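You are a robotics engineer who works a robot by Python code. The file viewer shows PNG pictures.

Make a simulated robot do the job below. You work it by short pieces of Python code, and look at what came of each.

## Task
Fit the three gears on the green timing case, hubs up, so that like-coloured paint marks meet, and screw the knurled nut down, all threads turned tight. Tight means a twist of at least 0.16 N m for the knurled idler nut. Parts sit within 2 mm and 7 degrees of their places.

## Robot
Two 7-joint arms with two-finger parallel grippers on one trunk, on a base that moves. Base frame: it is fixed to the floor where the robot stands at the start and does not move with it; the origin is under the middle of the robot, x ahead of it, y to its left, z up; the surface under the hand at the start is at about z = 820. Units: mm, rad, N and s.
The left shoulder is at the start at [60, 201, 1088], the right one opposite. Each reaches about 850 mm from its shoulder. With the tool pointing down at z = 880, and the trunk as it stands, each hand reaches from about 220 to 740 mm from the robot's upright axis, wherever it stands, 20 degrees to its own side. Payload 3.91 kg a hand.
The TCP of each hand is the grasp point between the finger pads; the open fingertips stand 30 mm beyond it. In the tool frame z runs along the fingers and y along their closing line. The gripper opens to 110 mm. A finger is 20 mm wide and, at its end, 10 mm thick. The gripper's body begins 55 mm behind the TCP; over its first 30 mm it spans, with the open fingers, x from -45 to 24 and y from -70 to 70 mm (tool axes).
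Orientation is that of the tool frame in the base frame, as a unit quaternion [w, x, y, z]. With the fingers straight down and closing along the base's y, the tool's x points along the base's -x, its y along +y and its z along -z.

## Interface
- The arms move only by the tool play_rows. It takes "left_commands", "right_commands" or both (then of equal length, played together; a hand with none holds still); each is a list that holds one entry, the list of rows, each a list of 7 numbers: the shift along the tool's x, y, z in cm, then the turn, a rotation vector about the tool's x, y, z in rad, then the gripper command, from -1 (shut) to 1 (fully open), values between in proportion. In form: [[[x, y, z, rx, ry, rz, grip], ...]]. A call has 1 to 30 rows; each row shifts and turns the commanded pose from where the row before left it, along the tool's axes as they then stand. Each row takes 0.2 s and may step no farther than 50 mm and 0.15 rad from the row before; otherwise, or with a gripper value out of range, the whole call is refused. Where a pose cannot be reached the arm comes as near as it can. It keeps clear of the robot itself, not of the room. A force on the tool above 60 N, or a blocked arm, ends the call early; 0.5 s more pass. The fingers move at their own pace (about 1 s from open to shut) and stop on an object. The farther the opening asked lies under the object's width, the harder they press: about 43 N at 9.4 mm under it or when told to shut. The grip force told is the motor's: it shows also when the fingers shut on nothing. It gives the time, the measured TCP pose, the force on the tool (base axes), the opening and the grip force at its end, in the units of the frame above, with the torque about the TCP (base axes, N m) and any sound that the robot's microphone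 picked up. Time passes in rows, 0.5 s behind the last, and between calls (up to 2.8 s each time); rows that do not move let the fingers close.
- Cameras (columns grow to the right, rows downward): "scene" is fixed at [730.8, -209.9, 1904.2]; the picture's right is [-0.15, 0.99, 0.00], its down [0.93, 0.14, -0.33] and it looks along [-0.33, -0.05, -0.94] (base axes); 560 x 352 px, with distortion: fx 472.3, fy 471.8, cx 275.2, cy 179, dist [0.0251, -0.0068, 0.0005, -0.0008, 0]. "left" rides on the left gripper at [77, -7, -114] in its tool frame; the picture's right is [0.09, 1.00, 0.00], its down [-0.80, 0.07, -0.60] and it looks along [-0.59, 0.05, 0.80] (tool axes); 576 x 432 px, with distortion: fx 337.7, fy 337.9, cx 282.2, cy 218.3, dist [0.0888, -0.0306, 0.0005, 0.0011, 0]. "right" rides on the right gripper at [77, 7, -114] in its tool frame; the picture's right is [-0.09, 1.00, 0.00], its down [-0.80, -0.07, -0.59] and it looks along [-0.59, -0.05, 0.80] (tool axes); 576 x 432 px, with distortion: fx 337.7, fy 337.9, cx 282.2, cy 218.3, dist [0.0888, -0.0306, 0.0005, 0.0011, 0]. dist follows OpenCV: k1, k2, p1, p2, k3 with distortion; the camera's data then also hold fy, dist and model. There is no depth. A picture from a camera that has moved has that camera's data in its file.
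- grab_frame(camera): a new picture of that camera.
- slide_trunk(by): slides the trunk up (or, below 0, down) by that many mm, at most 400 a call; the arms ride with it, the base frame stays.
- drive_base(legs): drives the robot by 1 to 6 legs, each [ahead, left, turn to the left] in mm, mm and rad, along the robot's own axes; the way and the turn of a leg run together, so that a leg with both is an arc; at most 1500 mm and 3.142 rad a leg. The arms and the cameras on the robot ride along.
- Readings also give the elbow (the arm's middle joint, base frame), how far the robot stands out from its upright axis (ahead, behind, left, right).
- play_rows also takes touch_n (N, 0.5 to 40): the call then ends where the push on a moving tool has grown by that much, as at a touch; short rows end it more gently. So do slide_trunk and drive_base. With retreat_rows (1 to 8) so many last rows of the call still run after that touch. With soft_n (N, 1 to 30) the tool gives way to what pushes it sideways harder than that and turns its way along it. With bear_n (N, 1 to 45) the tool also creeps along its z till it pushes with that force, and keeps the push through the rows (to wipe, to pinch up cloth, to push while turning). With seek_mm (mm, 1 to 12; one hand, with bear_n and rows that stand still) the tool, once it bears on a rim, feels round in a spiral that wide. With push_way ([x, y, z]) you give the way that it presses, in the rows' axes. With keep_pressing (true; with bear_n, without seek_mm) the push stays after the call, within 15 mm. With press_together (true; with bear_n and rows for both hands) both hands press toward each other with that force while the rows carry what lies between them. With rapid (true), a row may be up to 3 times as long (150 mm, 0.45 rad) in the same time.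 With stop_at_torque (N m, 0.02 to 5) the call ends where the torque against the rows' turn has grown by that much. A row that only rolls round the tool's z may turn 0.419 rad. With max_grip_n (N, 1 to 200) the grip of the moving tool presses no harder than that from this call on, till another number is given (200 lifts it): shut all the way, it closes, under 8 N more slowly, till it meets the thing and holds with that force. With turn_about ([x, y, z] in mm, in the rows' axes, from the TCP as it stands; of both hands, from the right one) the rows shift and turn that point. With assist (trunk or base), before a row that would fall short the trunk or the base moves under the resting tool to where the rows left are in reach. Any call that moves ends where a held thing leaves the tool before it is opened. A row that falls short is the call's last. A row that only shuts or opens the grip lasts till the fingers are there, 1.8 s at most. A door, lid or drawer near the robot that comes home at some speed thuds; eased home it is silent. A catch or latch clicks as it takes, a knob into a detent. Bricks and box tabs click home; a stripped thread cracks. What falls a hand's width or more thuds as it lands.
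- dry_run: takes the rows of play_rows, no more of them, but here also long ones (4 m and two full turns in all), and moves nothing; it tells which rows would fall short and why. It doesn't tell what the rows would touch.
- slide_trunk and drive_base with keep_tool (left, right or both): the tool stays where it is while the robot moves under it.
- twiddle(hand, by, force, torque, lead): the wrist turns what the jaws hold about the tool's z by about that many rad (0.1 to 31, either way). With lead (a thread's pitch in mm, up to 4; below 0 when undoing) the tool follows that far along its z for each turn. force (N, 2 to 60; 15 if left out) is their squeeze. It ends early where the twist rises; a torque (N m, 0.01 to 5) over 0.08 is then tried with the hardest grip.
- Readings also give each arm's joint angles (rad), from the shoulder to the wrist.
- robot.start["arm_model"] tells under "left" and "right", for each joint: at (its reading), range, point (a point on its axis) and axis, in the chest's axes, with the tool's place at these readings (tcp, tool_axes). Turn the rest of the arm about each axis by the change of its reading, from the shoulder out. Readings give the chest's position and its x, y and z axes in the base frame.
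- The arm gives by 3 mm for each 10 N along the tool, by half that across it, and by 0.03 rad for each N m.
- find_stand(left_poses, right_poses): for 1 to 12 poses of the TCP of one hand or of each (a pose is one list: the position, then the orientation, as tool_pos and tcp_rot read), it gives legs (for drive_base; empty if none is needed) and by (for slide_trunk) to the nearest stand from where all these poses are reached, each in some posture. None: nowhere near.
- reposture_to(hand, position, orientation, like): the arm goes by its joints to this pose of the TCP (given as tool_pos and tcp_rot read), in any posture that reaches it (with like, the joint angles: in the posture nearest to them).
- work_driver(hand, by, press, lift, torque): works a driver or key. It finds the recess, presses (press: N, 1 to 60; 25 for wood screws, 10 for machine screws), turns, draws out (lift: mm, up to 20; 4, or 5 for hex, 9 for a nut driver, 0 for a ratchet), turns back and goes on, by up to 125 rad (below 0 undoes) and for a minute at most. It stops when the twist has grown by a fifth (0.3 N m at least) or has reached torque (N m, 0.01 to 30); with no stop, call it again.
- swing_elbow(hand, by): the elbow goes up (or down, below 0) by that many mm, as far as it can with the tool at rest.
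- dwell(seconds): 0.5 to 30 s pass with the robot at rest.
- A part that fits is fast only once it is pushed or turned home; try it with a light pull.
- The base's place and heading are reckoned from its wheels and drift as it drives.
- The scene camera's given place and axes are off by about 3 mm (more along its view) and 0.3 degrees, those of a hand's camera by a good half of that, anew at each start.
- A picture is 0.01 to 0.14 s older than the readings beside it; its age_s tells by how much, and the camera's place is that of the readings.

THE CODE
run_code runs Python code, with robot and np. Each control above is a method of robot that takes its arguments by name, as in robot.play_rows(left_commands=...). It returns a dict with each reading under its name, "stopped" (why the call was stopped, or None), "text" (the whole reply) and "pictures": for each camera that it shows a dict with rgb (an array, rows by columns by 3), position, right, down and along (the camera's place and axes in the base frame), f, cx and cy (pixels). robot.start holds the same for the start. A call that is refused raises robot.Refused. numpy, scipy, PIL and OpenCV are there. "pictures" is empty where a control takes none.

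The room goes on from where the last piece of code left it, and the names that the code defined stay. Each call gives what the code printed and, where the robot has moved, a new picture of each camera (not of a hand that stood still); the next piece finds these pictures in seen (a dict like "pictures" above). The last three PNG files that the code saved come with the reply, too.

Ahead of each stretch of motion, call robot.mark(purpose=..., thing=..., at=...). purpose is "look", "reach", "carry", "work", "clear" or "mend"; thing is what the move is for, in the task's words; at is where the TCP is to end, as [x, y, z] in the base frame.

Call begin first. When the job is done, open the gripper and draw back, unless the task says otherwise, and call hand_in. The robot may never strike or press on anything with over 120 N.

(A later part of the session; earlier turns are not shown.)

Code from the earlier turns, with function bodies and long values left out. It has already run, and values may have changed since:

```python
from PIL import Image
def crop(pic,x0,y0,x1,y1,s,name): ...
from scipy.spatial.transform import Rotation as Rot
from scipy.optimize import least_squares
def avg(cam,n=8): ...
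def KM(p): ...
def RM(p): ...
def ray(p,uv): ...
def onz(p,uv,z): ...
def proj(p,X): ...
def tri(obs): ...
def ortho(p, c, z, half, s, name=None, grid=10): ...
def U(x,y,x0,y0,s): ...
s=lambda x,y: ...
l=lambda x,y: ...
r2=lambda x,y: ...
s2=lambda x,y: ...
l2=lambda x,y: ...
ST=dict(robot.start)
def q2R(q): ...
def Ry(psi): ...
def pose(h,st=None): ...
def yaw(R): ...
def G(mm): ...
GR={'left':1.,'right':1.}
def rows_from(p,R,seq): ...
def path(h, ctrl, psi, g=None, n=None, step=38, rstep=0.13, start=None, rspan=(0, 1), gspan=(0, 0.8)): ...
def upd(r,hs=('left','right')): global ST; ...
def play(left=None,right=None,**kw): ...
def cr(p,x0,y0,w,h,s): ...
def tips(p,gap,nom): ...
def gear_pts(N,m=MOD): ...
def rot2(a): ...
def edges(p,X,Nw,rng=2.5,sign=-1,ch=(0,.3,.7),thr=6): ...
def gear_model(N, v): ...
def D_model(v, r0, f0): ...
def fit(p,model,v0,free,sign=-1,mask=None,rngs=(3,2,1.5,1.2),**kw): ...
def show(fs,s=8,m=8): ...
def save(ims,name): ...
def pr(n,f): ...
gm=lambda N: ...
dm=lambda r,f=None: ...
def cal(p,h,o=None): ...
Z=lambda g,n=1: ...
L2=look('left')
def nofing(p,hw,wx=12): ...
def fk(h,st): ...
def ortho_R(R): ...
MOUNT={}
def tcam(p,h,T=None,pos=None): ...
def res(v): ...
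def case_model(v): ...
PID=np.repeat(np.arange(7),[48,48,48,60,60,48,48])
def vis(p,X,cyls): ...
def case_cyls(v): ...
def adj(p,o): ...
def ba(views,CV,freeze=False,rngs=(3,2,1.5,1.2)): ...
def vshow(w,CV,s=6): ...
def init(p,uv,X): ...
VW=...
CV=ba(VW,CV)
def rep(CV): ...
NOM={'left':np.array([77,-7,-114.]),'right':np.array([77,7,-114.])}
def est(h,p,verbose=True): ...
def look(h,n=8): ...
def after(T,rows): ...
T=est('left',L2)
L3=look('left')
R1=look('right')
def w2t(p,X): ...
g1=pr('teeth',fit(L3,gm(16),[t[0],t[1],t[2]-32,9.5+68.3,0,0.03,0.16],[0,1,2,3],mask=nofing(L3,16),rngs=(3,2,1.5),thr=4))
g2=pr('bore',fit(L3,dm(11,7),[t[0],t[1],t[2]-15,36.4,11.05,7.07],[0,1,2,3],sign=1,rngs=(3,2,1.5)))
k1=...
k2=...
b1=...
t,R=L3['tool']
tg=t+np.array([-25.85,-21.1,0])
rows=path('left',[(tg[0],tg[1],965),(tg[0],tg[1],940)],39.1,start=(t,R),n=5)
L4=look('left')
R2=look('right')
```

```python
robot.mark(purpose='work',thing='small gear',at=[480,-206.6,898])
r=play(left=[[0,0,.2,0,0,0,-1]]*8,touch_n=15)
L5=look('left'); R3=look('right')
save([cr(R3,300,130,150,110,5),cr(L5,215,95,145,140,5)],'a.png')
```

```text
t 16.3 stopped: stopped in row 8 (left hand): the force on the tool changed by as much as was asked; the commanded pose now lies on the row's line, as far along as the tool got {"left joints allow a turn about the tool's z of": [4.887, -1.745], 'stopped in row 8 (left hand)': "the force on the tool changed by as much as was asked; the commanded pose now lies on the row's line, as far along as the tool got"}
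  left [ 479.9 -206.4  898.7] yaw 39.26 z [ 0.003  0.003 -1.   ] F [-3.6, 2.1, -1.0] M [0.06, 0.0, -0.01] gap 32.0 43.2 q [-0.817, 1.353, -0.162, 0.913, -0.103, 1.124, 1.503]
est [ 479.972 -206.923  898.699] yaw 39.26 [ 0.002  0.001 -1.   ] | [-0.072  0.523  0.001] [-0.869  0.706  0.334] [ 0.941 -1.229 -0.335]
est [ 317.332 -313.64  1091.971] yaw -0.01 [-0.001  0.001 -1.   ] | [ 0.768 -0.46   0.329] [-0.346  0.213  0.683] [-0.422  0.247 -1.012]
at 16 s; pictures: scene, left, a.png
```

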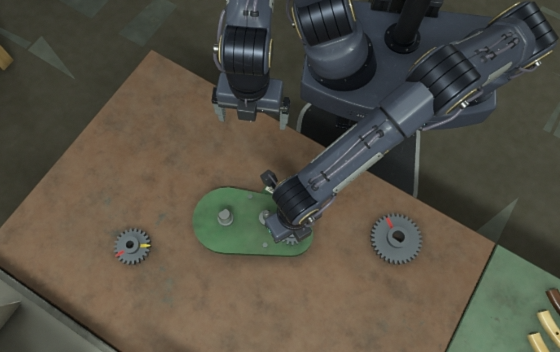

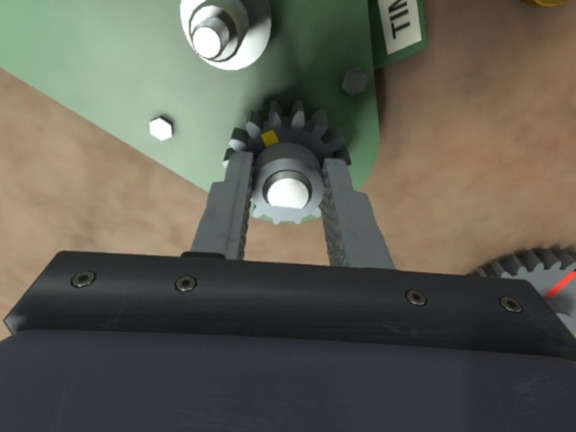

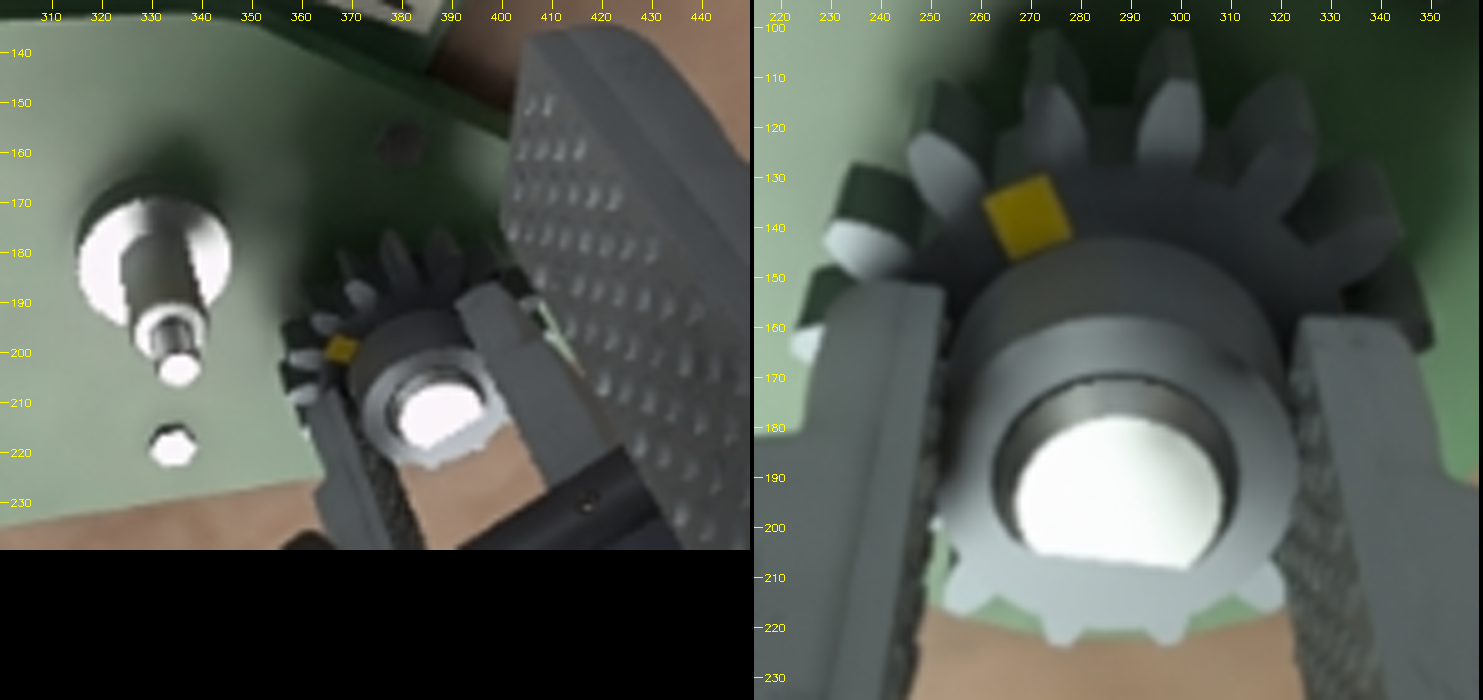

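```python
T=L5['tool']
GR['left']=G(52)
rl=path('left',[(480,-207,1050),(470,-150,1090),(380,300,1090)],15,1.,start=T,rspan=(.15,1),gspan=(.25,.7))
rr=Z(1.,7)+path('right',[(400,-100,1080),(452.5,35.3,1030),(452.5,35.3,925)],95,G(72),start=R3['tool'])
print(len(rl),len(rr))
rl=Z(G(52))+rl
n=max(len(rl),len(rr)); rl+=Z(1.,n-len(rl)); rr=Z(1.,n-len(rr))+rr
d=robot.dry_run(left_commands=[rl],right_commands=[rr]); print(n,d['text'])
print([int(np.linalg.norm(after(T,rl[:i])[0]-after(R3['tool'],rr[:i])[0])) for i in range(n)])
```

```text
25 27
27 every row is in reach
[274, 274, 272, 266, 257, 246, 235, 225, 219, 216, 216, 217, 219, 221, 223, 225, 227, 230, 234, 239, 246, 256, 269, 284, 299, 311, 318]
at 16 s; pictures: scene
```

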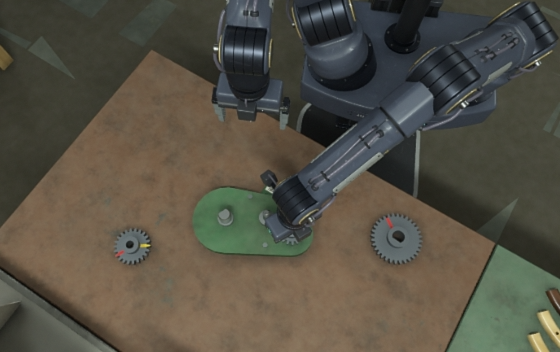

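```python
rr=Z(1.,3)+rr; rl=rl+Z(1.,3)
robot.mark(purpose='clear',thing='small gear',at=[380,300,1090])
r=play(left=rl[:1])
robot.mark(purpose='reach',thing='large gear',at=[452.5,35.3,865])
r=play(left=rl[1:],right=rr[1:])
R4=look('right')
b1=pr('big',fit(R4,gm(32),[452.5,35.3,832.5,1.2,0,0.1,0.2],[0,1,2,3,5,6],thr=4,rngs=(4,3,2,1.5,1.2),mask=nofing(R4,36)))
b2=pr('bore',fit(R4,dm(14,9.5),[b1['v'][0],b1['v'][1],b1['v'][2]+16,331.7,13.8,9.3],[0,1,3,4,5],sign=1))
save([show([b1,b2],5)],'a.png')
```

```text
t 17.4 stopped: None {'left_mean force': [0.12, -0.01, -1.35], 'right_mean force': [0.09, -0.2, 0.15], "left joints allow a turn about the tool's z of": [4.887, -1.745]}
  left [ 479.8 -206.6  899.2] yaw 39.26 z [ 0.002  0.001 -1.   ] F [-0.8, -0.4, 0.4] M [0.02, -0.03, -0.01] gap 52.0 0.2 q [-0.819, 1.351, -0.162, 0.915, -0.103, 1.122, 1.504]
t 24.4 stopped: None {"left joints allow a turn about the tool's z of": [3.316, -2.793], "right joints allow a turn about the tool's z of": [4.887, -2.618]}
  left [ 382.4  302.2 1088.8] yaw 15.06 z [-0.004 -0.003 -1.   ] F [0.4, -0.2, 1.2] M [0.03, 0.0, 0.03] gap 107.8 0.0 q [-0.283, 0.094, -0.379, 1.838, -0.335, 1.206, 0.29]
  right [452.3  35.2 925.3] yaw 94.94 z [-0.001  0.001 -1.   ] F [-0.6, -0.4, -0.3] M [-0.02, -0.02, 0.0] gap 70.9 0.1 q [-0.475, 0.913, 0.106, 1.578, -0.487, 0.906, -0.756]
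est [451.535  36.768 925.375] yaw 94.93 [-0.002  0.001 -1.   ] | [ 0.765 -1.568 -0.075] [-0.692  0.799  1.   ] [-0.073  0.769 -0.925]
big [453.708  36.217 833.056   1.46    0.      0.056   0.165] n 145 rms 0.12
bore [453.634  36.313 849.056 331.661  14.26    9.713] n 60 rms 0.08
at 24 s; pictures: scene, right, left, a.png
```

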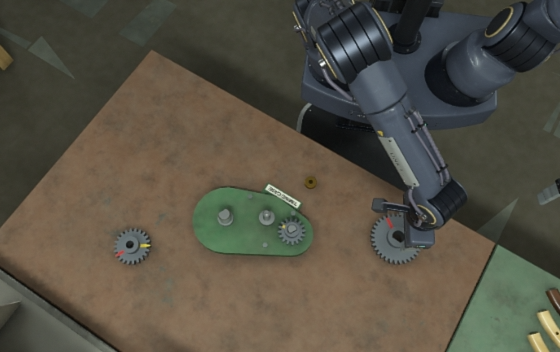

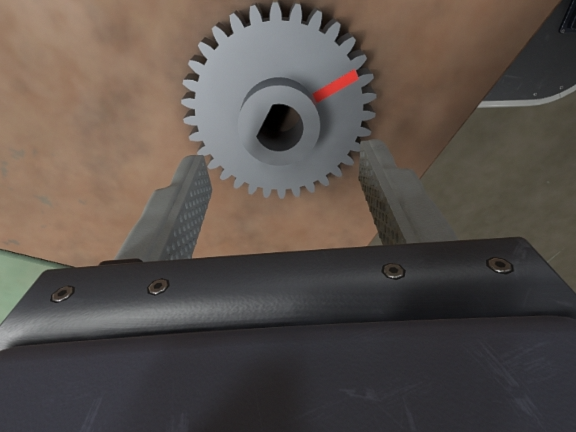

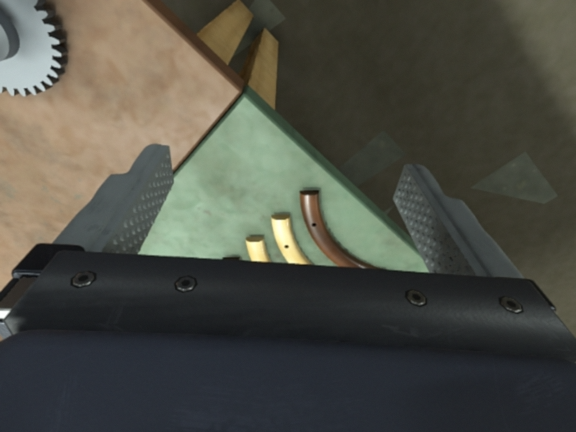

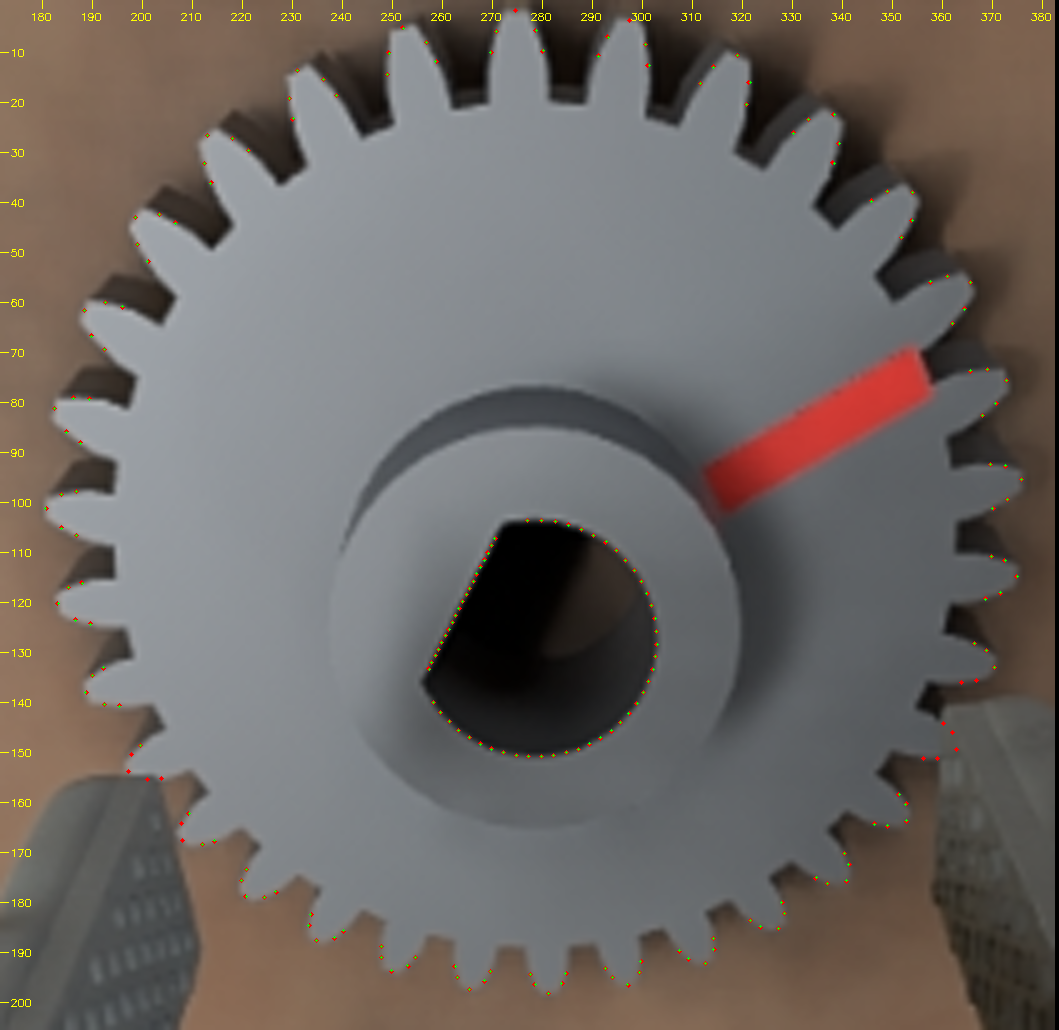

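```python
T=R4['tool']
rows=path('right',[(453.7,36.2,900),(453.7,36.2,865)],95,G(64),n=6,start=T)+Z(G(64))+Z(-1)
r=play(right=rows); T=after(T,rows)
R5=look('right')
assert 44<ST['right_finger_gap']<52
rows=path('right',[(453.7,36.2,1060),(468.6,-361.5,1050),(468.6,-361.5,952)],-15.1,-1,start=T,rspan=(.06,.97),step=30)
P=np.array([after(T,rows[:i+1])[0] for i in range(len(rows))]); near=np.hypot(P[:,0]-453,P[:,1]+268)<75
print(len(rows),P[near,2].min()); assert P[near,2].min()>975
robot.mark(purpose='carry',thing='large gear',at=[468.6,-361.5,899])
r=play(right=rows)
R6=look('right')
for p,a in((R5,1.46),(R6,1.46-110.1)):
    t,R=p['tool']
    b1=pr('big',fit(p,gm(32),[t[0],t[1],t[2]-32,a,0,0.056,0.165],[0,1,2,3],thr=4,rngs=(4,3,2,1.5,1.2),mask=nofing(p,24)))
    b2=pr('bore',fit(p,dm(14,9.5),[t[0],t[1],t[2]-16,a+330.2,14.26,9.71],[0,1,2,3],sign=1,rngs=(4,3,2,1.5,1.2)))
    print('tool',w2t(p,b1['v'][:3]),w2t(p,b2['v'][:3]))
save([show([b1,b2],4)],'a.png')
```

```text
t 27.0 stopped: None {'left_mean force': [0.05, 0.04, -0.06], 'right_mean force': [-0.1, -0.75, 1.1], "right joints allow a turn about the tool's z of": [4.887, -2.618]}
  right [453.6  35.7 864.1] yaw 94.94 z [ 0.    -0.003 -1.   ] F [2.2, -0.8, -0.7] M [0.16, 0.39, 0.03] gap 46.9 42.7 q [-0.461, 1.037, 0.065, 1.58, -0.534, 0.775, -0.728]
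est [453.141  35.864 864.48 ] yaw 94.97 [ 0.    -0.003 -1.   ] | [ 0.459 -0.164 -0.38 ] [-0.271  0.79   1.016] [-0.188 -0.626 -0.636]
26 990.8498302048664
t 33.4 stopped: None {"right joints allow a turn about the tool's z of": [3.84, -3.491]}
  right [ 469.4 -361.   952.2] yaw -14.70 z [ 0.004 -0.001 -1.   ] F [-0.5, 0.2, -10.9] M [-0.02, 0.02, -0.01] gap 46.9 42.5 q [-0.007, 0.545, -0.424, 1.644, -0.145, 0.869, -0.007]
est [ 469.269 -360.915  952.88 ] yaw -14.68 [ 0.005  0.    -1.   ] | [ 0.131 -0.085 -0.68 ] [ 0.02  -0.166  1.227] [-0.151  0.251 -0.547]
big [453.127  36.615 833.429   1.306   0.      0.056   0.165] n 83 rms 0.09
bore [453.127  36.565 849.569 331.497  14.26    9.71 ] n 60 rms 0.07
tool [-0.851 -0.053 31.048] [-0.749 -0.048 14.909]
big [ 470.195 -361.183  921.63  -108.553    0.       0.056    0.165] n 66 rms 0.10
bore [ 469.769 -361.08   938.419  222.056   14.26     9.71 ] n 44 rms 0.06
tool [-0.827 -0.074 31.254] [-0.462 -0.057 14.463]
at 33 s; pictures: scene, right, a.png
```

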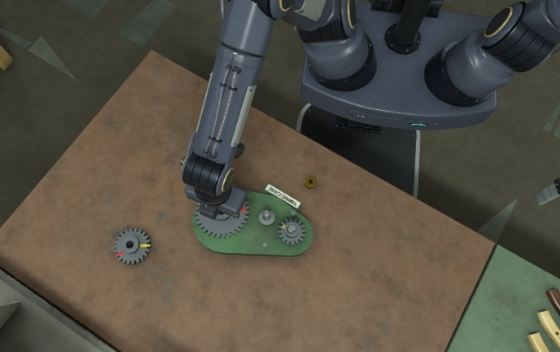

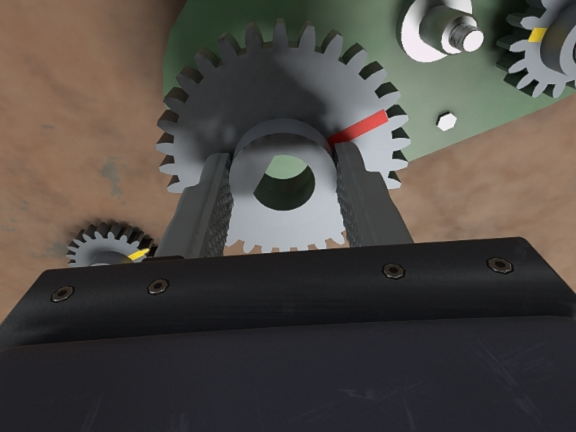

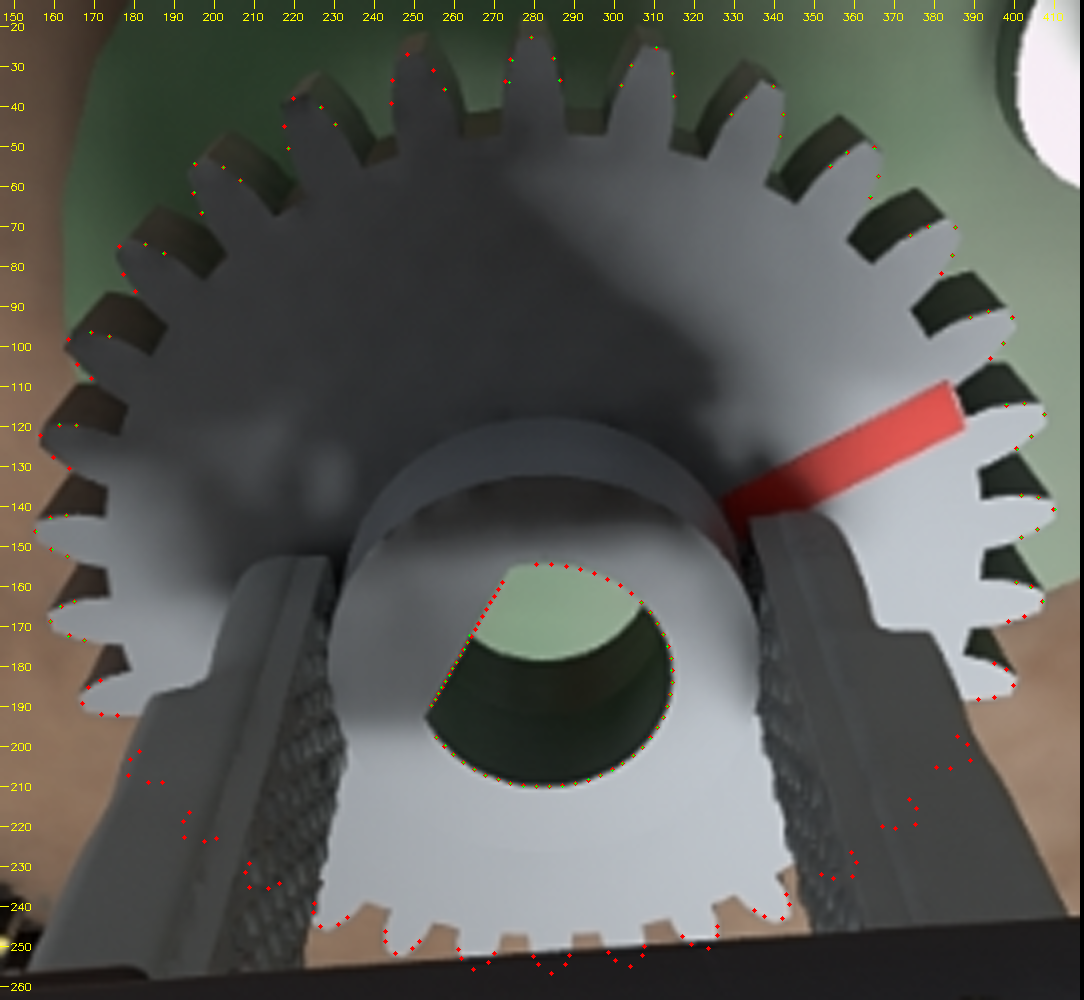

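```python
VW+= [dict(p=L4,o=np.zeros(7),sp=1.,sr=4,parts=[1,5,6]),dict(p=L5,o=np.zeros(7),sp=1.,sr=4,parts=[1,4,5,6]),dict(p=L3,o=np.zeros(7),sp=1.,sr=4,parts=[2]),dict(p=R6,o=np.zeros(7),sp=1.,sr=4,parts=[1,5,6])]
CV=ba(VW,CV,rngs=(4,3,2,1.5)); rep(CV)
w=VW[-1]; t,R=w['q']['tool']; print(t,yaw(R),R[:,2]); print('gear bottom centre',t+R@np.array([-.83,-.06,45]),'shaft',CV[:2])
sm=pr('small',fit(w['q'],gm(16),[CV[4],CV[5],CV[6]+14,77.9,0,0.056,0.165],[0,1,3],thr=4,rngs=(3,2,1.5,1.2)))
save([vshow(w,CV,3),vshow(VW[4],CV,3)[:,-700:]],'a.png'); save([cr(R6,390,0,186,140,6)],'b.png')
```

```text
view [-1.715  1.044 -0.48   2.681  3.4    1.258 -0.073] n 109 rms 0.09
view [ 0.181  0.696 -0.031  1.465  1.26  -3.167  0.075] n 304 rms 0.13
view [ 0.5    0.655 -0.1    0.519 -0.668  0.826  0.023] n 214 rms 0.13
view [ 0.13  -0.373 -0.739  3.33   2.639 -0.166 -0.015] n 84 rms 0.14
view [-0.013 -0.101  0.083  2.96   2.938  3.117 -0.056] n 148 rms 0.15
view [-0.513  0.231 -0.006  1.164  2.14   0.413 -0.005] n 28 rms 0.14
view [ 0.208 -0.429  0.752 -0.483 -1.742 -0.618  0.038] n 96 rms 0.15
{'cx': 468.48, 'cy': -360.34, 'ix': 453.27, 'iy': -266.93, 'kx': 479.8, 'ky': -205.8, 'zc': 853.57, 'rc': 18.12, 'ztc': 887.36, 'ac': 222.34, 'rtc': 12.01, 'fc': 8.54, 'ztk': 887.56, 'ak': 36.95, 'rtk': 9.1, 'fk': 5.89, 'zs': 884.03, 'rs': 7.79, 'zt': 899.31, 'rt': 4.02}
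dist 94.64096049892383 66.63723204602405 dirs 99.24335630025509 246.5434936590079
[ 469.662 -361.444  953.771] -14.720369990875861 [ 0.006 -0.    -1.   ]
gear bottom centre [ 470.735 -361.717  908.777] shaft [ 468.475 -360.34 ]
small [ 479.937 -205.735  867.568   78.952    0.       0.056    0.165] n 30 rms 0.18
at 33 s; pictures: a.png, b.png
```

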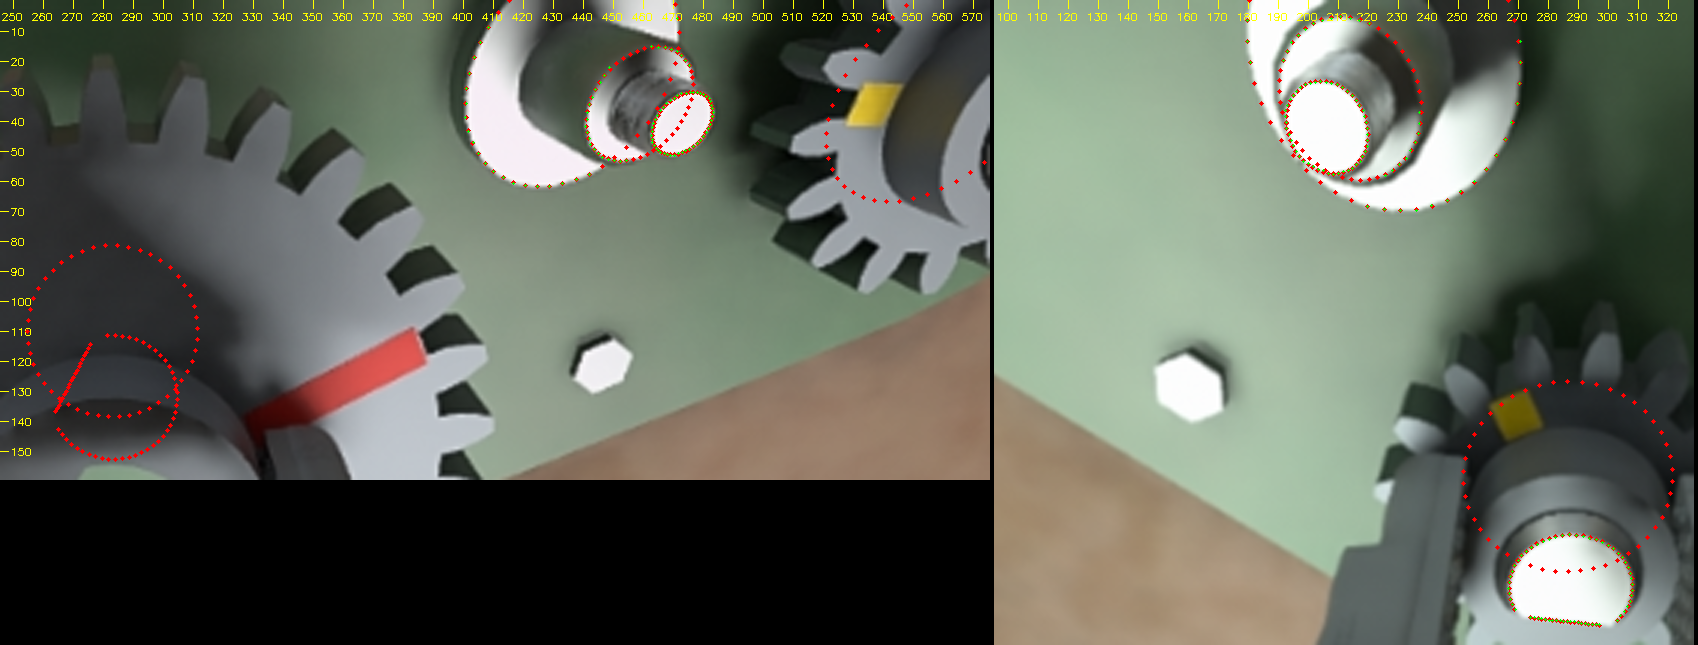

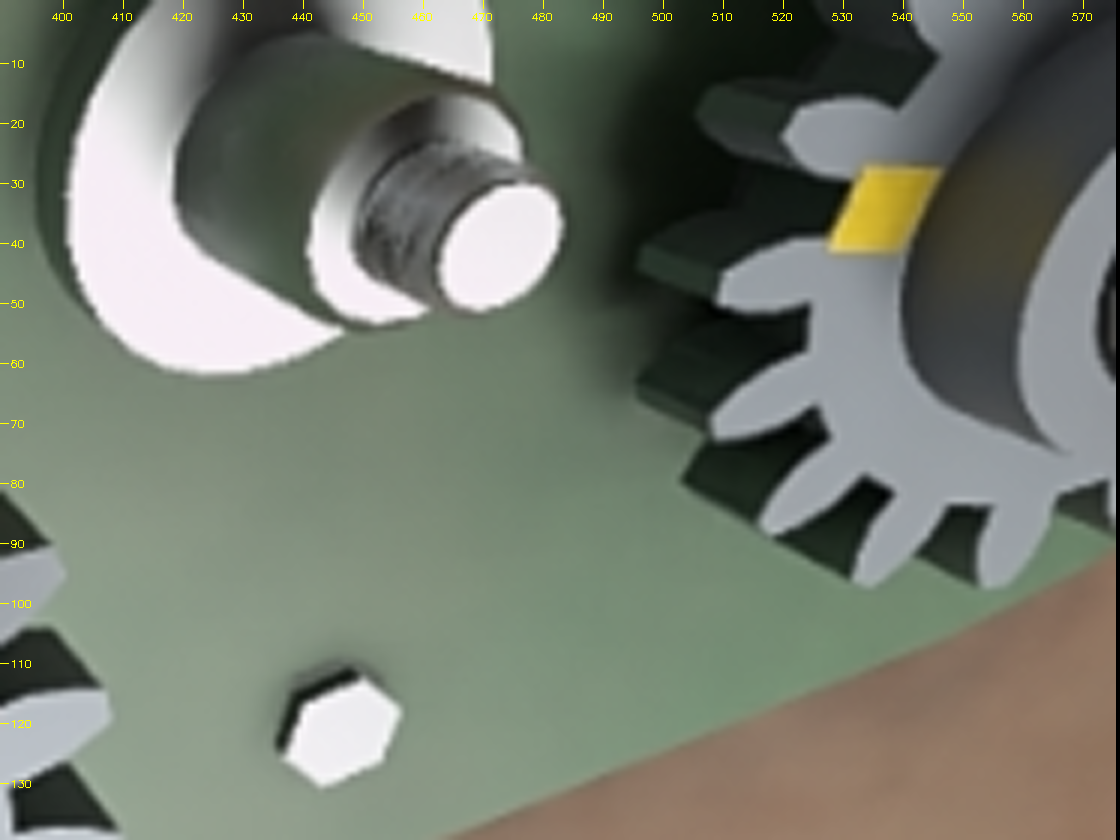

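```python
T=VW[-1]['q']['tool']
rows=path('right',[(467.7,-360.07,948),(467.7,-360.07,941)],-14.85,start=T,n=3)+[[0,0,.4,0,0,0,-1]]*9+[[0,0,.2,0,0,0,-1]]*8
r=play(right=rows,touch_n=18)
R7=look('right')
w=dict(p=R7,o=np.zeros(7),sp=1.,sr=4,parts=[1,3,5,6]); ba([w],CV,freeze=True,rngs=(4,3,2,1.5)); t,R=w['q']['tool']; print(t)
b1=pr('big',fit(w['q'],gm(32),[t[0]+.8,t[1],t[2]-31.2,-108.7,0,0.056,0.165],[0,1,2,3],thr=4,rngs=(4,3,2,1.5,1.2),mask=nofing(w['q'],24)))
save([cr(R7,200,0,376,260,3)],'a.png')
```

```text
t 38.0 stopped: stopped in row 20 (right hand): the force on the tool changed by as much as was asked; the commanded pose now lies on the row's line, as far along as the tool got {"right joints allow a turn about the tool's z of": [3.84, -3.491], 'stopped in row 20 (right hand)': "the force on the tool changed by as much as was asked; the commanded pose now lies on the row's line, as far along as the tool got"}
  right [ 467.9 -359.8  898.8] yaw -15.17 z [-0.002  0.002 -1.   ] F [2.7, -0.6, -9.9] M [-0.02, -0.04, -0.01] gap 46.9 42.4 q [0.051, 0.653, -0.407, 1.672, -0.122, 0.733, -0.014]
est [ 467.619 -359.649  898.421] yaw -15.18 [-0.002  0.002 -1.   ] | [ 0.281 -0.151  0.379] [-0.518 -0.641 -0.114] [ 0.237  0.791 -0.265]
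view [ 0.278 -0.246 -0.124 -1.981  1.932 -5.217 -0.082] n 166 rms 0.25
[ 467.536 -360.499  898.211]
big [ 468.198 -360.784  867.16  -109.313    0.       0.056    0.165] n 78 rms 0.14
at 38 s; pictures: scene, right, a.png
```

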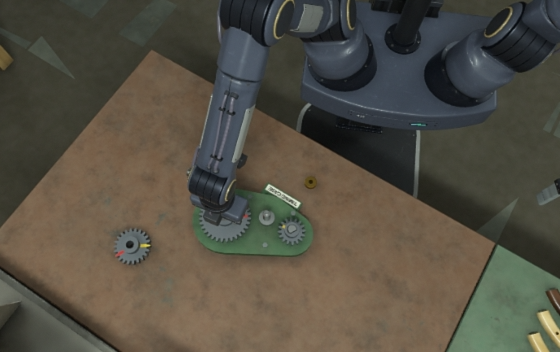

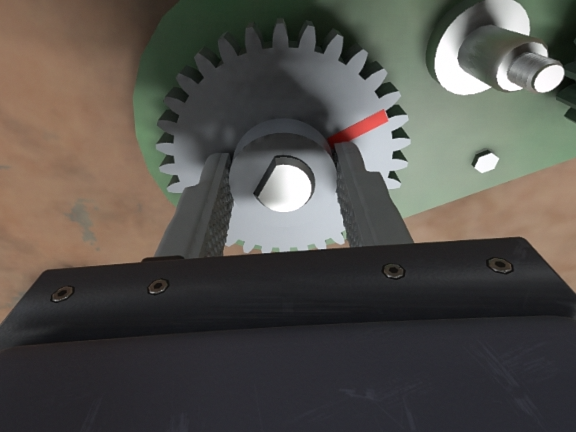

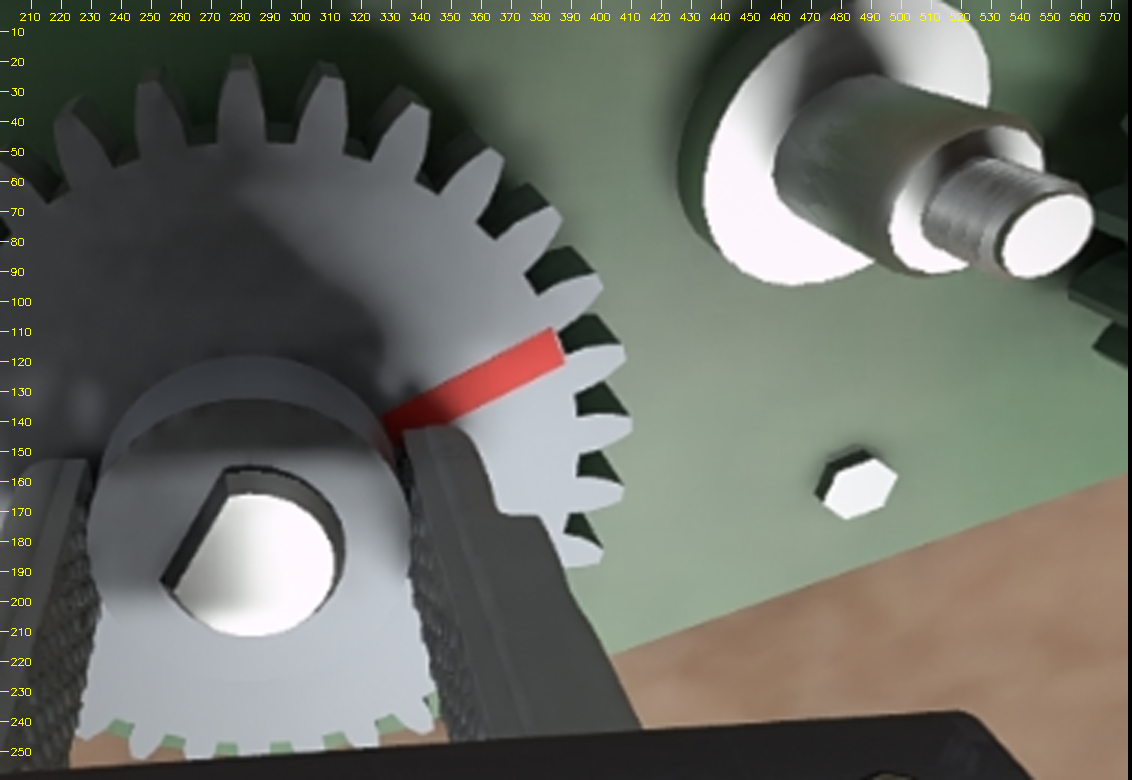

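```python
Sq=VW[0]['q']; print(onz(Sq,s2(119,338)[1],849.5))
c0=onz(Sq,s2(119,338)[1],849.5)
i1=pr('idler R6',fit(VW[-1]['q'],gm(22),[c0[0],c0[1],833.5,99,0,0.056,0.165],[0,1,3],thr=4,rngs=(3,2,1.5,1.2),mask=lambda X,N,E:E[:,1]<258))
c=i1['v'][:2]; assert np.linalg.norm(c-c0[:2])<6
T=R7['tool']
robot.mark(purpose='clear',thing='large gear',at=[468,-360,950])
r=play(right=Z(G(66)))
robot.mark(purpose='reach',thing='idler gear',at=[float(c[0]),float(c[1]),865])
rows=path('right',[(467.6,-359.6,1020),(c[0]-10,c[1]+20,1000),(c[0],c[1],925)],0,G(62),start=T,rspan=(.15,1),gspan=(.4,.8))
P=np.array([after(T,rows[:i+1])[0] for i in range(len(rows))]); print(P[:5])
r=play(right=rows)
R8=look('right')
i1=pr('idler',fit(R8,gm(22),[c[0],c[1],833,i1['v'][3],0,0.056,0.165],[0,1,2,3],thr=4,rngs=(4,3,2,1.5,1.2),mask=nofing(R8,31)))
i2=pr('bore',fit(R8,dm(8.7),[*i1['v'][:2],i1['v'][2]+16,0,8.9,0],[0,1,4],sign=1))
save([show([i1,i2],6)],'a.png')
```

```text
[ 559.745 -562.009  849.5  ]
idler R6 [ 561.109 -563.154  833.5    100.478    0.       0.056    0.165] n 46 rms 0.12
t 38.9 stopped: None {'left_mean force': [-0.01, -0.08, 0.08], 'right_mean force': [1.15, -0.22, -2.41], "right joints allow a turn about the tool's z of": [3.84, -3.491]}
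  right [ 467.4 -360.6  899.2] yaw -15.17 z [-0.004  0.001 -1.   ] F [0.3, 0.3, 0.3] M [-0.03, 0.01, 0.03] gap 66.0 0.0 q [0.051, 0.653, -0.407, 1.674, -0.122, 0.733, -0.014]
[[ 467.684 -359.791  904.227]
 [ 468.607 -361.819  920.108]
 [ 472.364 -370.07   942.497]
 [ 480.909 -388.825  964.58 ]
 [ 493.751 -416.983  979.471]]
t 41.7 stopped: None {"right joints allow a turn about the tool's z of": [3.84, -2.443]}
  right [ 560.8 -565.9  926.3] yaw -0.00 z [-0.006  0.    -1.   ] F [-0.6, -0.1, 0.7] M [0.01, -0.01, 0.0] gap 63.0 0.0 q [0.49, 1.011, -0.286, 0.625, -0.047, 1.323, -0.613]
est [ 559.635 -564.648  925.795] yaw 0.04 [-0.008 -0.001 -1.   ] | [ 1.165 -1.252  0.505] [-0.719  1.025  0.159] [-0.446  0.226 -0.664]
idler [ 559.707 -562.686  832.417  100.28     0.       0.056    0.165] n 109 rms 0.08
bore [ 559.792 -562.688  848.417    0.       9.138    0.   ] n 48 rms 0.07
at 42 s; pictures: scene, right, a.png
```

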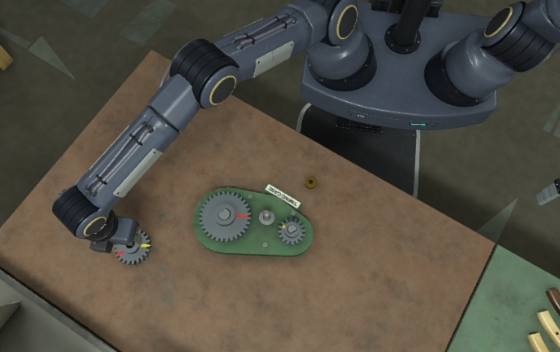

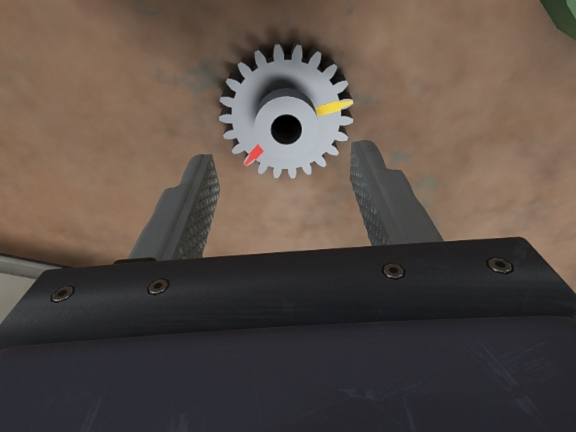

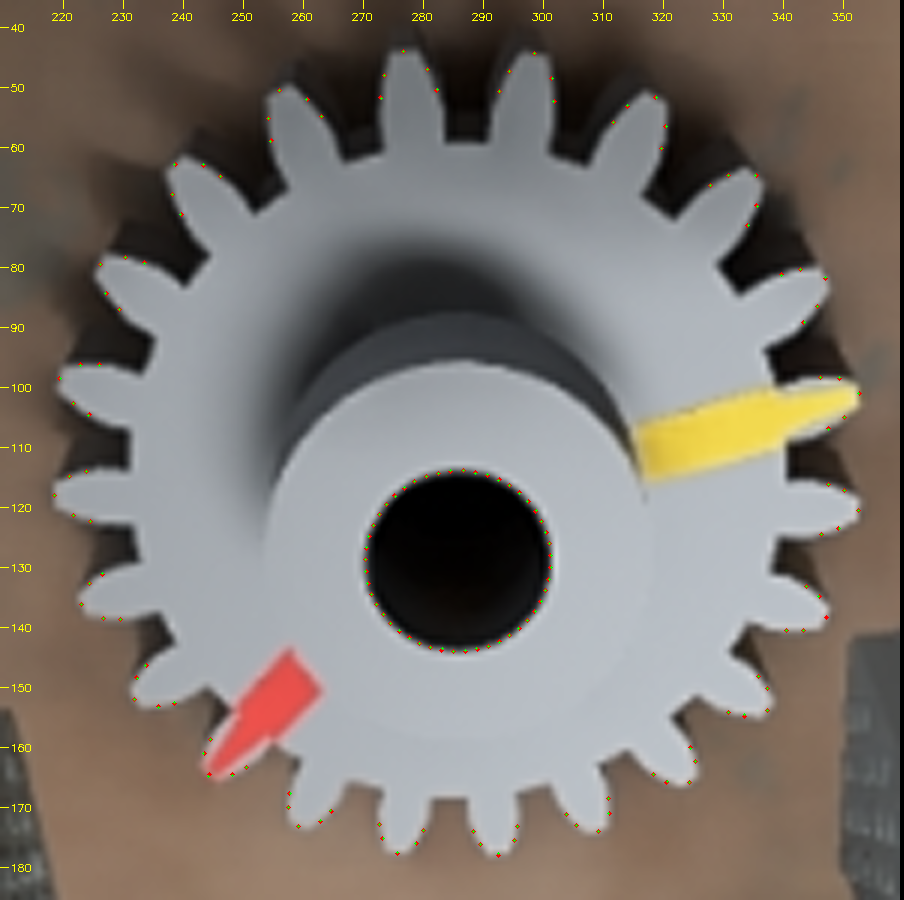

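```python
T=R8['tool']
rows=path('right',[(559.9,-562.7,900),(559.9,-562.7,864.8)],0,G(54),n=6,start=T)+Z(G(54))+Z(-1)
r=play(right=rows); T=after(T,rows)
R9=look('right')
assert 33<ST['right_finger_gap']<42
rows=path('right',[(559.9,-562.7,1030),(453,-267,1030),(452.8,-266.6,966)],-34,-1,start=T,rspan=(.06,.97),step=32)
P=np.array([after(T,rows[:i+1])[0] for i in range(len(rows))]); near=np.hypot(P[:,0]-468,P[:,1]+360)<110
print(len(rows),P[near,2].min()); assert P[near,2].min()>960
robot.mark(purpose='carry',thing='idler gear',at=[453,-267,899])
r=play(right=rows)
R10=look('right')
```

```text
t 44.3 stopped: None {'left_mean force': [-0.16, -0.02, -0.15], 'right_mean force': [0.2, -0.1, 0.19], "right joints allow a turn about the tool's z of": [3.84, -2.618]}
  right [ 562.  -560.8  863.9] yaw 0.00 z [ 0.006 -0.004 -1.   ] F [-1.0, 1.0, 0.3] M [0.17, -0.13, -0.02] gap 37.1 43.1 q [0.515, 1.084, -0.276, 0.672, -0.042, 1.183, -0.609]
est [ 560.989 -561.377  864.175] yaw -0.03 [ 0.007 -0.006 -1.   ] | [ 1.011  0.577 -0.275] [-0.679 -0.121  0.981] [-0.332 -0.456 -0.706]
19 966.0
t 48.4 stopped: None {"right joints allow a turn about the tool's z of": [3.491, -4.014]}
  right [ 453.5 -264.3  963.8] yaw -33.97 z [ 0.005 -0.004 -1.   ] F [0.3, 0.5, -5.6] M [-0.04, -0.02, 0.0] gap 37.1 42.7 q [-0.295, 0.52, -0.49, 1.801, -0.155, 0.822, 0.562]
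est [ 453.744 -264.153  964.329] yaw -33.94 [ 0.006 -0.004 -1.   ] | [-0.244 -0.147 -0.529] [ 0.365 -0.325  0.81 ] [-0.121  0.471 -0.282]
at 48 s; pictures: scene, right
```

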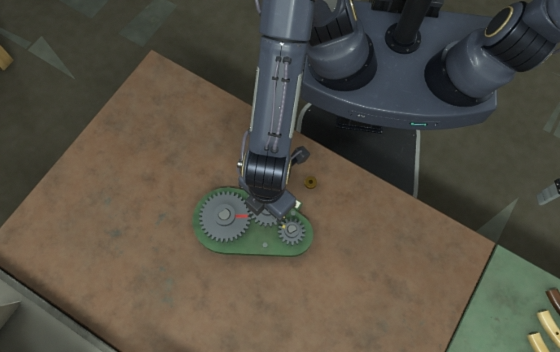

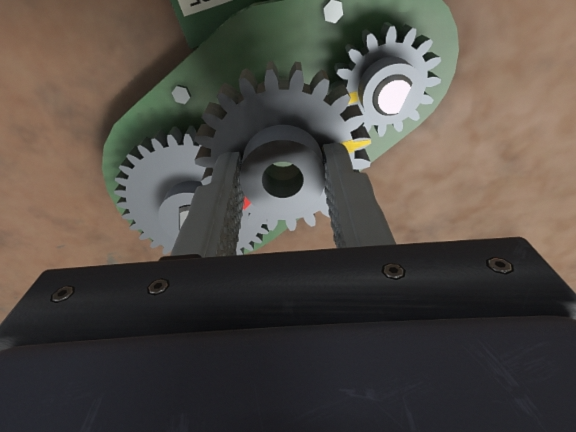

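```python
ZF=CV[6]+14
def scenefit(p,angs,mask,use_top=(4,),extra=None):
    u=np.r_[np.zeros(6),angs,0,0,0,0,0]
    def model(u):
        A=gear_model(32,[CV[0]+u[8],CV[1]+u[9],ZF,u[6],u[12],.056+u[12],.165+u[12]]); B=gear_model(16,[CV[4]+u[10],CV[5]+u[11],ZF,u[7],u[12],.056+u[12],.165+u[12]]); X,N=case_model(CV); m=np.isin(PID,use_top)
        return np.vstack([A[0],B[0],X[m]]),np.vstack([A[1],B[1],N[m]])
    for rng in(3,2,1.5,1.2):
        q=adj(p,u); X,Nw=model(u); E,n,ok=edges(q,X,Nw,rng,-1,thr=8); ok&=mask(X,Nw,E)
        def rs(u):
            e=((proj(adj(p,u),model(u)[0])-E)*n).sum(1)[ok]/.25
            return np.r_[np.sign(e)*np.sqrt(np.log1p(e*e)),u[:3]/1.,u[3:6]/4,u[8:12]/.25,u[12]/.1]
        f=least_squares(rs,u); u=f.x
    q=adj(p,u); print('scenefit',u,'n',ok.sum(),'marks: big %.2f small %.2f'%(u[6]+208.125,u[7]+168.75))
    return dict(p=q,model=model,v=u,E=E,ok=ok)
t,R=R10['tool']; nf=nofing(R10,18.5)
F=scenefit(R10,[-109.1,78.9],lambda X,N,E:nf(X,N,E)&vis(R10,X,[(t[0],t[1],t[2]-46,t[2]-31,43.5)]))
q=F['p']; t,R=q['tool']; print(t,yaw(R),R[:,2])
def tilted(N):
    def m(v):
        X,Nw=gear_model(N,v); X[:,2]+=(X[:,0]-v[0])*v[7]+(X[:,1]-v[1])*v[8]; return X,Nw
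    return m
i1=pr('idler',fit(q,gm(22),[t[0],t[1],t[2]-31.5,66.3,0,0.056,0.165],[0,1,2,3],thr=4,rngs=(4,3,2,1.5,1.2),mask=nofing(q,18.5)))
i3=pr('idler tilt',fit(q,tilted(22),[*i1['v'],0,0],[0,1,2,3,7,8],thr=4,rngs=(1.5,1.2),mask=nofing(q,18.5)))
i2=pr('bore',fit(q,dm(9),[*i1['v'][:2],i1['v'][2]+16,0,9.13,0],[0,1,4],sign=1))
print('tool',w2t(q,i1['v'][:3]),w2t(q,i2['v'][:3]),'stud',CV[2:4])
save([show([F,i1,i2],4)],'a.png')
```

```text
scenefit [  -0.208   -0.34     0.688   -0.651   -1.664    0.008 -108.932   78.957   -0.017   -0.216    0.14    -0.256   -0.116] n 185 marks: big 99.19 small 247.71
[ 453.727 -264.568  965.149] -33.941570942668754 [ 0.007 -0.005 -1.   ]
idler [ 452.966 -264.103  933.697   66.503    0.       0.056    0.165] n 65 rms 0.17
idler tilt [ 452.935 -264.084  933.742   66.515    0.       0.056    0.165   -0.001    0.003] n 65 rms 0.16
bore [ 452.959 -264.151  949.697    0.       9.236    0.   ] n 41 rms 0.08
tool [ 1.166 -0.038 31.443] [ 1.005 -0.082 15.444] stud [ 453.273 -266.927]
at 48 s; pictures: a.png
```

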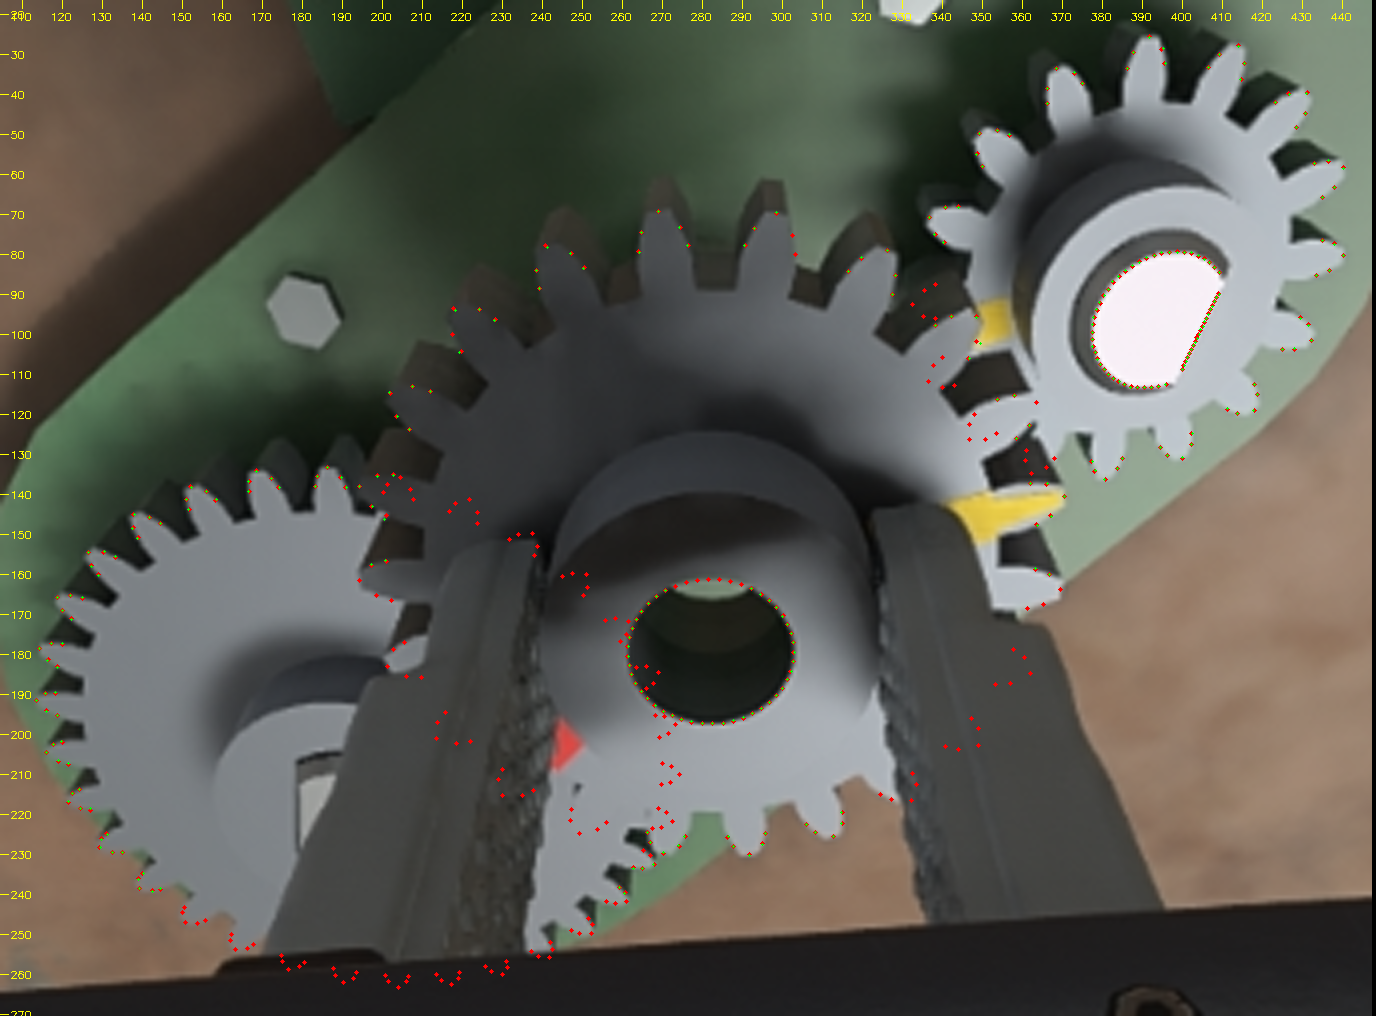

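```python
t,R=q['tool']; R1_=Rot.from_euler('z',-.3,degrees=True).as_matrix()@R; c=t[:2]+np.array([.35,-2.95])
rows=path('right',[(c[0],c[1],958),(c[0],c[1],947)],R1_,start=(t,R),n=4)
zs=list(np.arange(943,918,-4))+list(np.arange(917,890,-2))
rows+=rows_from(np.array([c[0],c[1],947]),R1_,[((c[0],c[1],z),R1_,-1) for z in zs]); print(len(rows))
r=play(right=rows,touch_n=13)
R11=look('right')
save([cr(R11,60,30,450,240,3)],'a.png')
```

```text
25
t 53.9 stopped: stopped in row 25 (right hand): the force on the tool changed by as much as was asked; the commanded pose now lies on the row's line, as far along as the tool got {"right joints allow a turn about the tool's z of": [3.491, -4.189], 'stopped in row 25 (right hand)': "the force on the tool changed by as much as was asked; the commanded pose now lies on the row's line, as far along as the tool got"}
  right [ 455.5 -268.   898.2] yaw -34.44 z [ 0.006 -0.006 -1.   ] F [1.3, -0.2, -3.6] M [-0.05, 0.01, -0.03] gap 37.1 42.6 q [-0.204, 0.663, -0.461, 1.827, -0.119, 0.642, 0.534]
est [ 454.801 -268.076  898.789] yaw -34.45 [ 0.005 -0.006 -1.   ] | [ 0.699  0.076 -0.589] [-0.18   0.378  0.537] [-0.519 -0.453  0.051]
at 54 s; pictures: scene, right, a.png
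```

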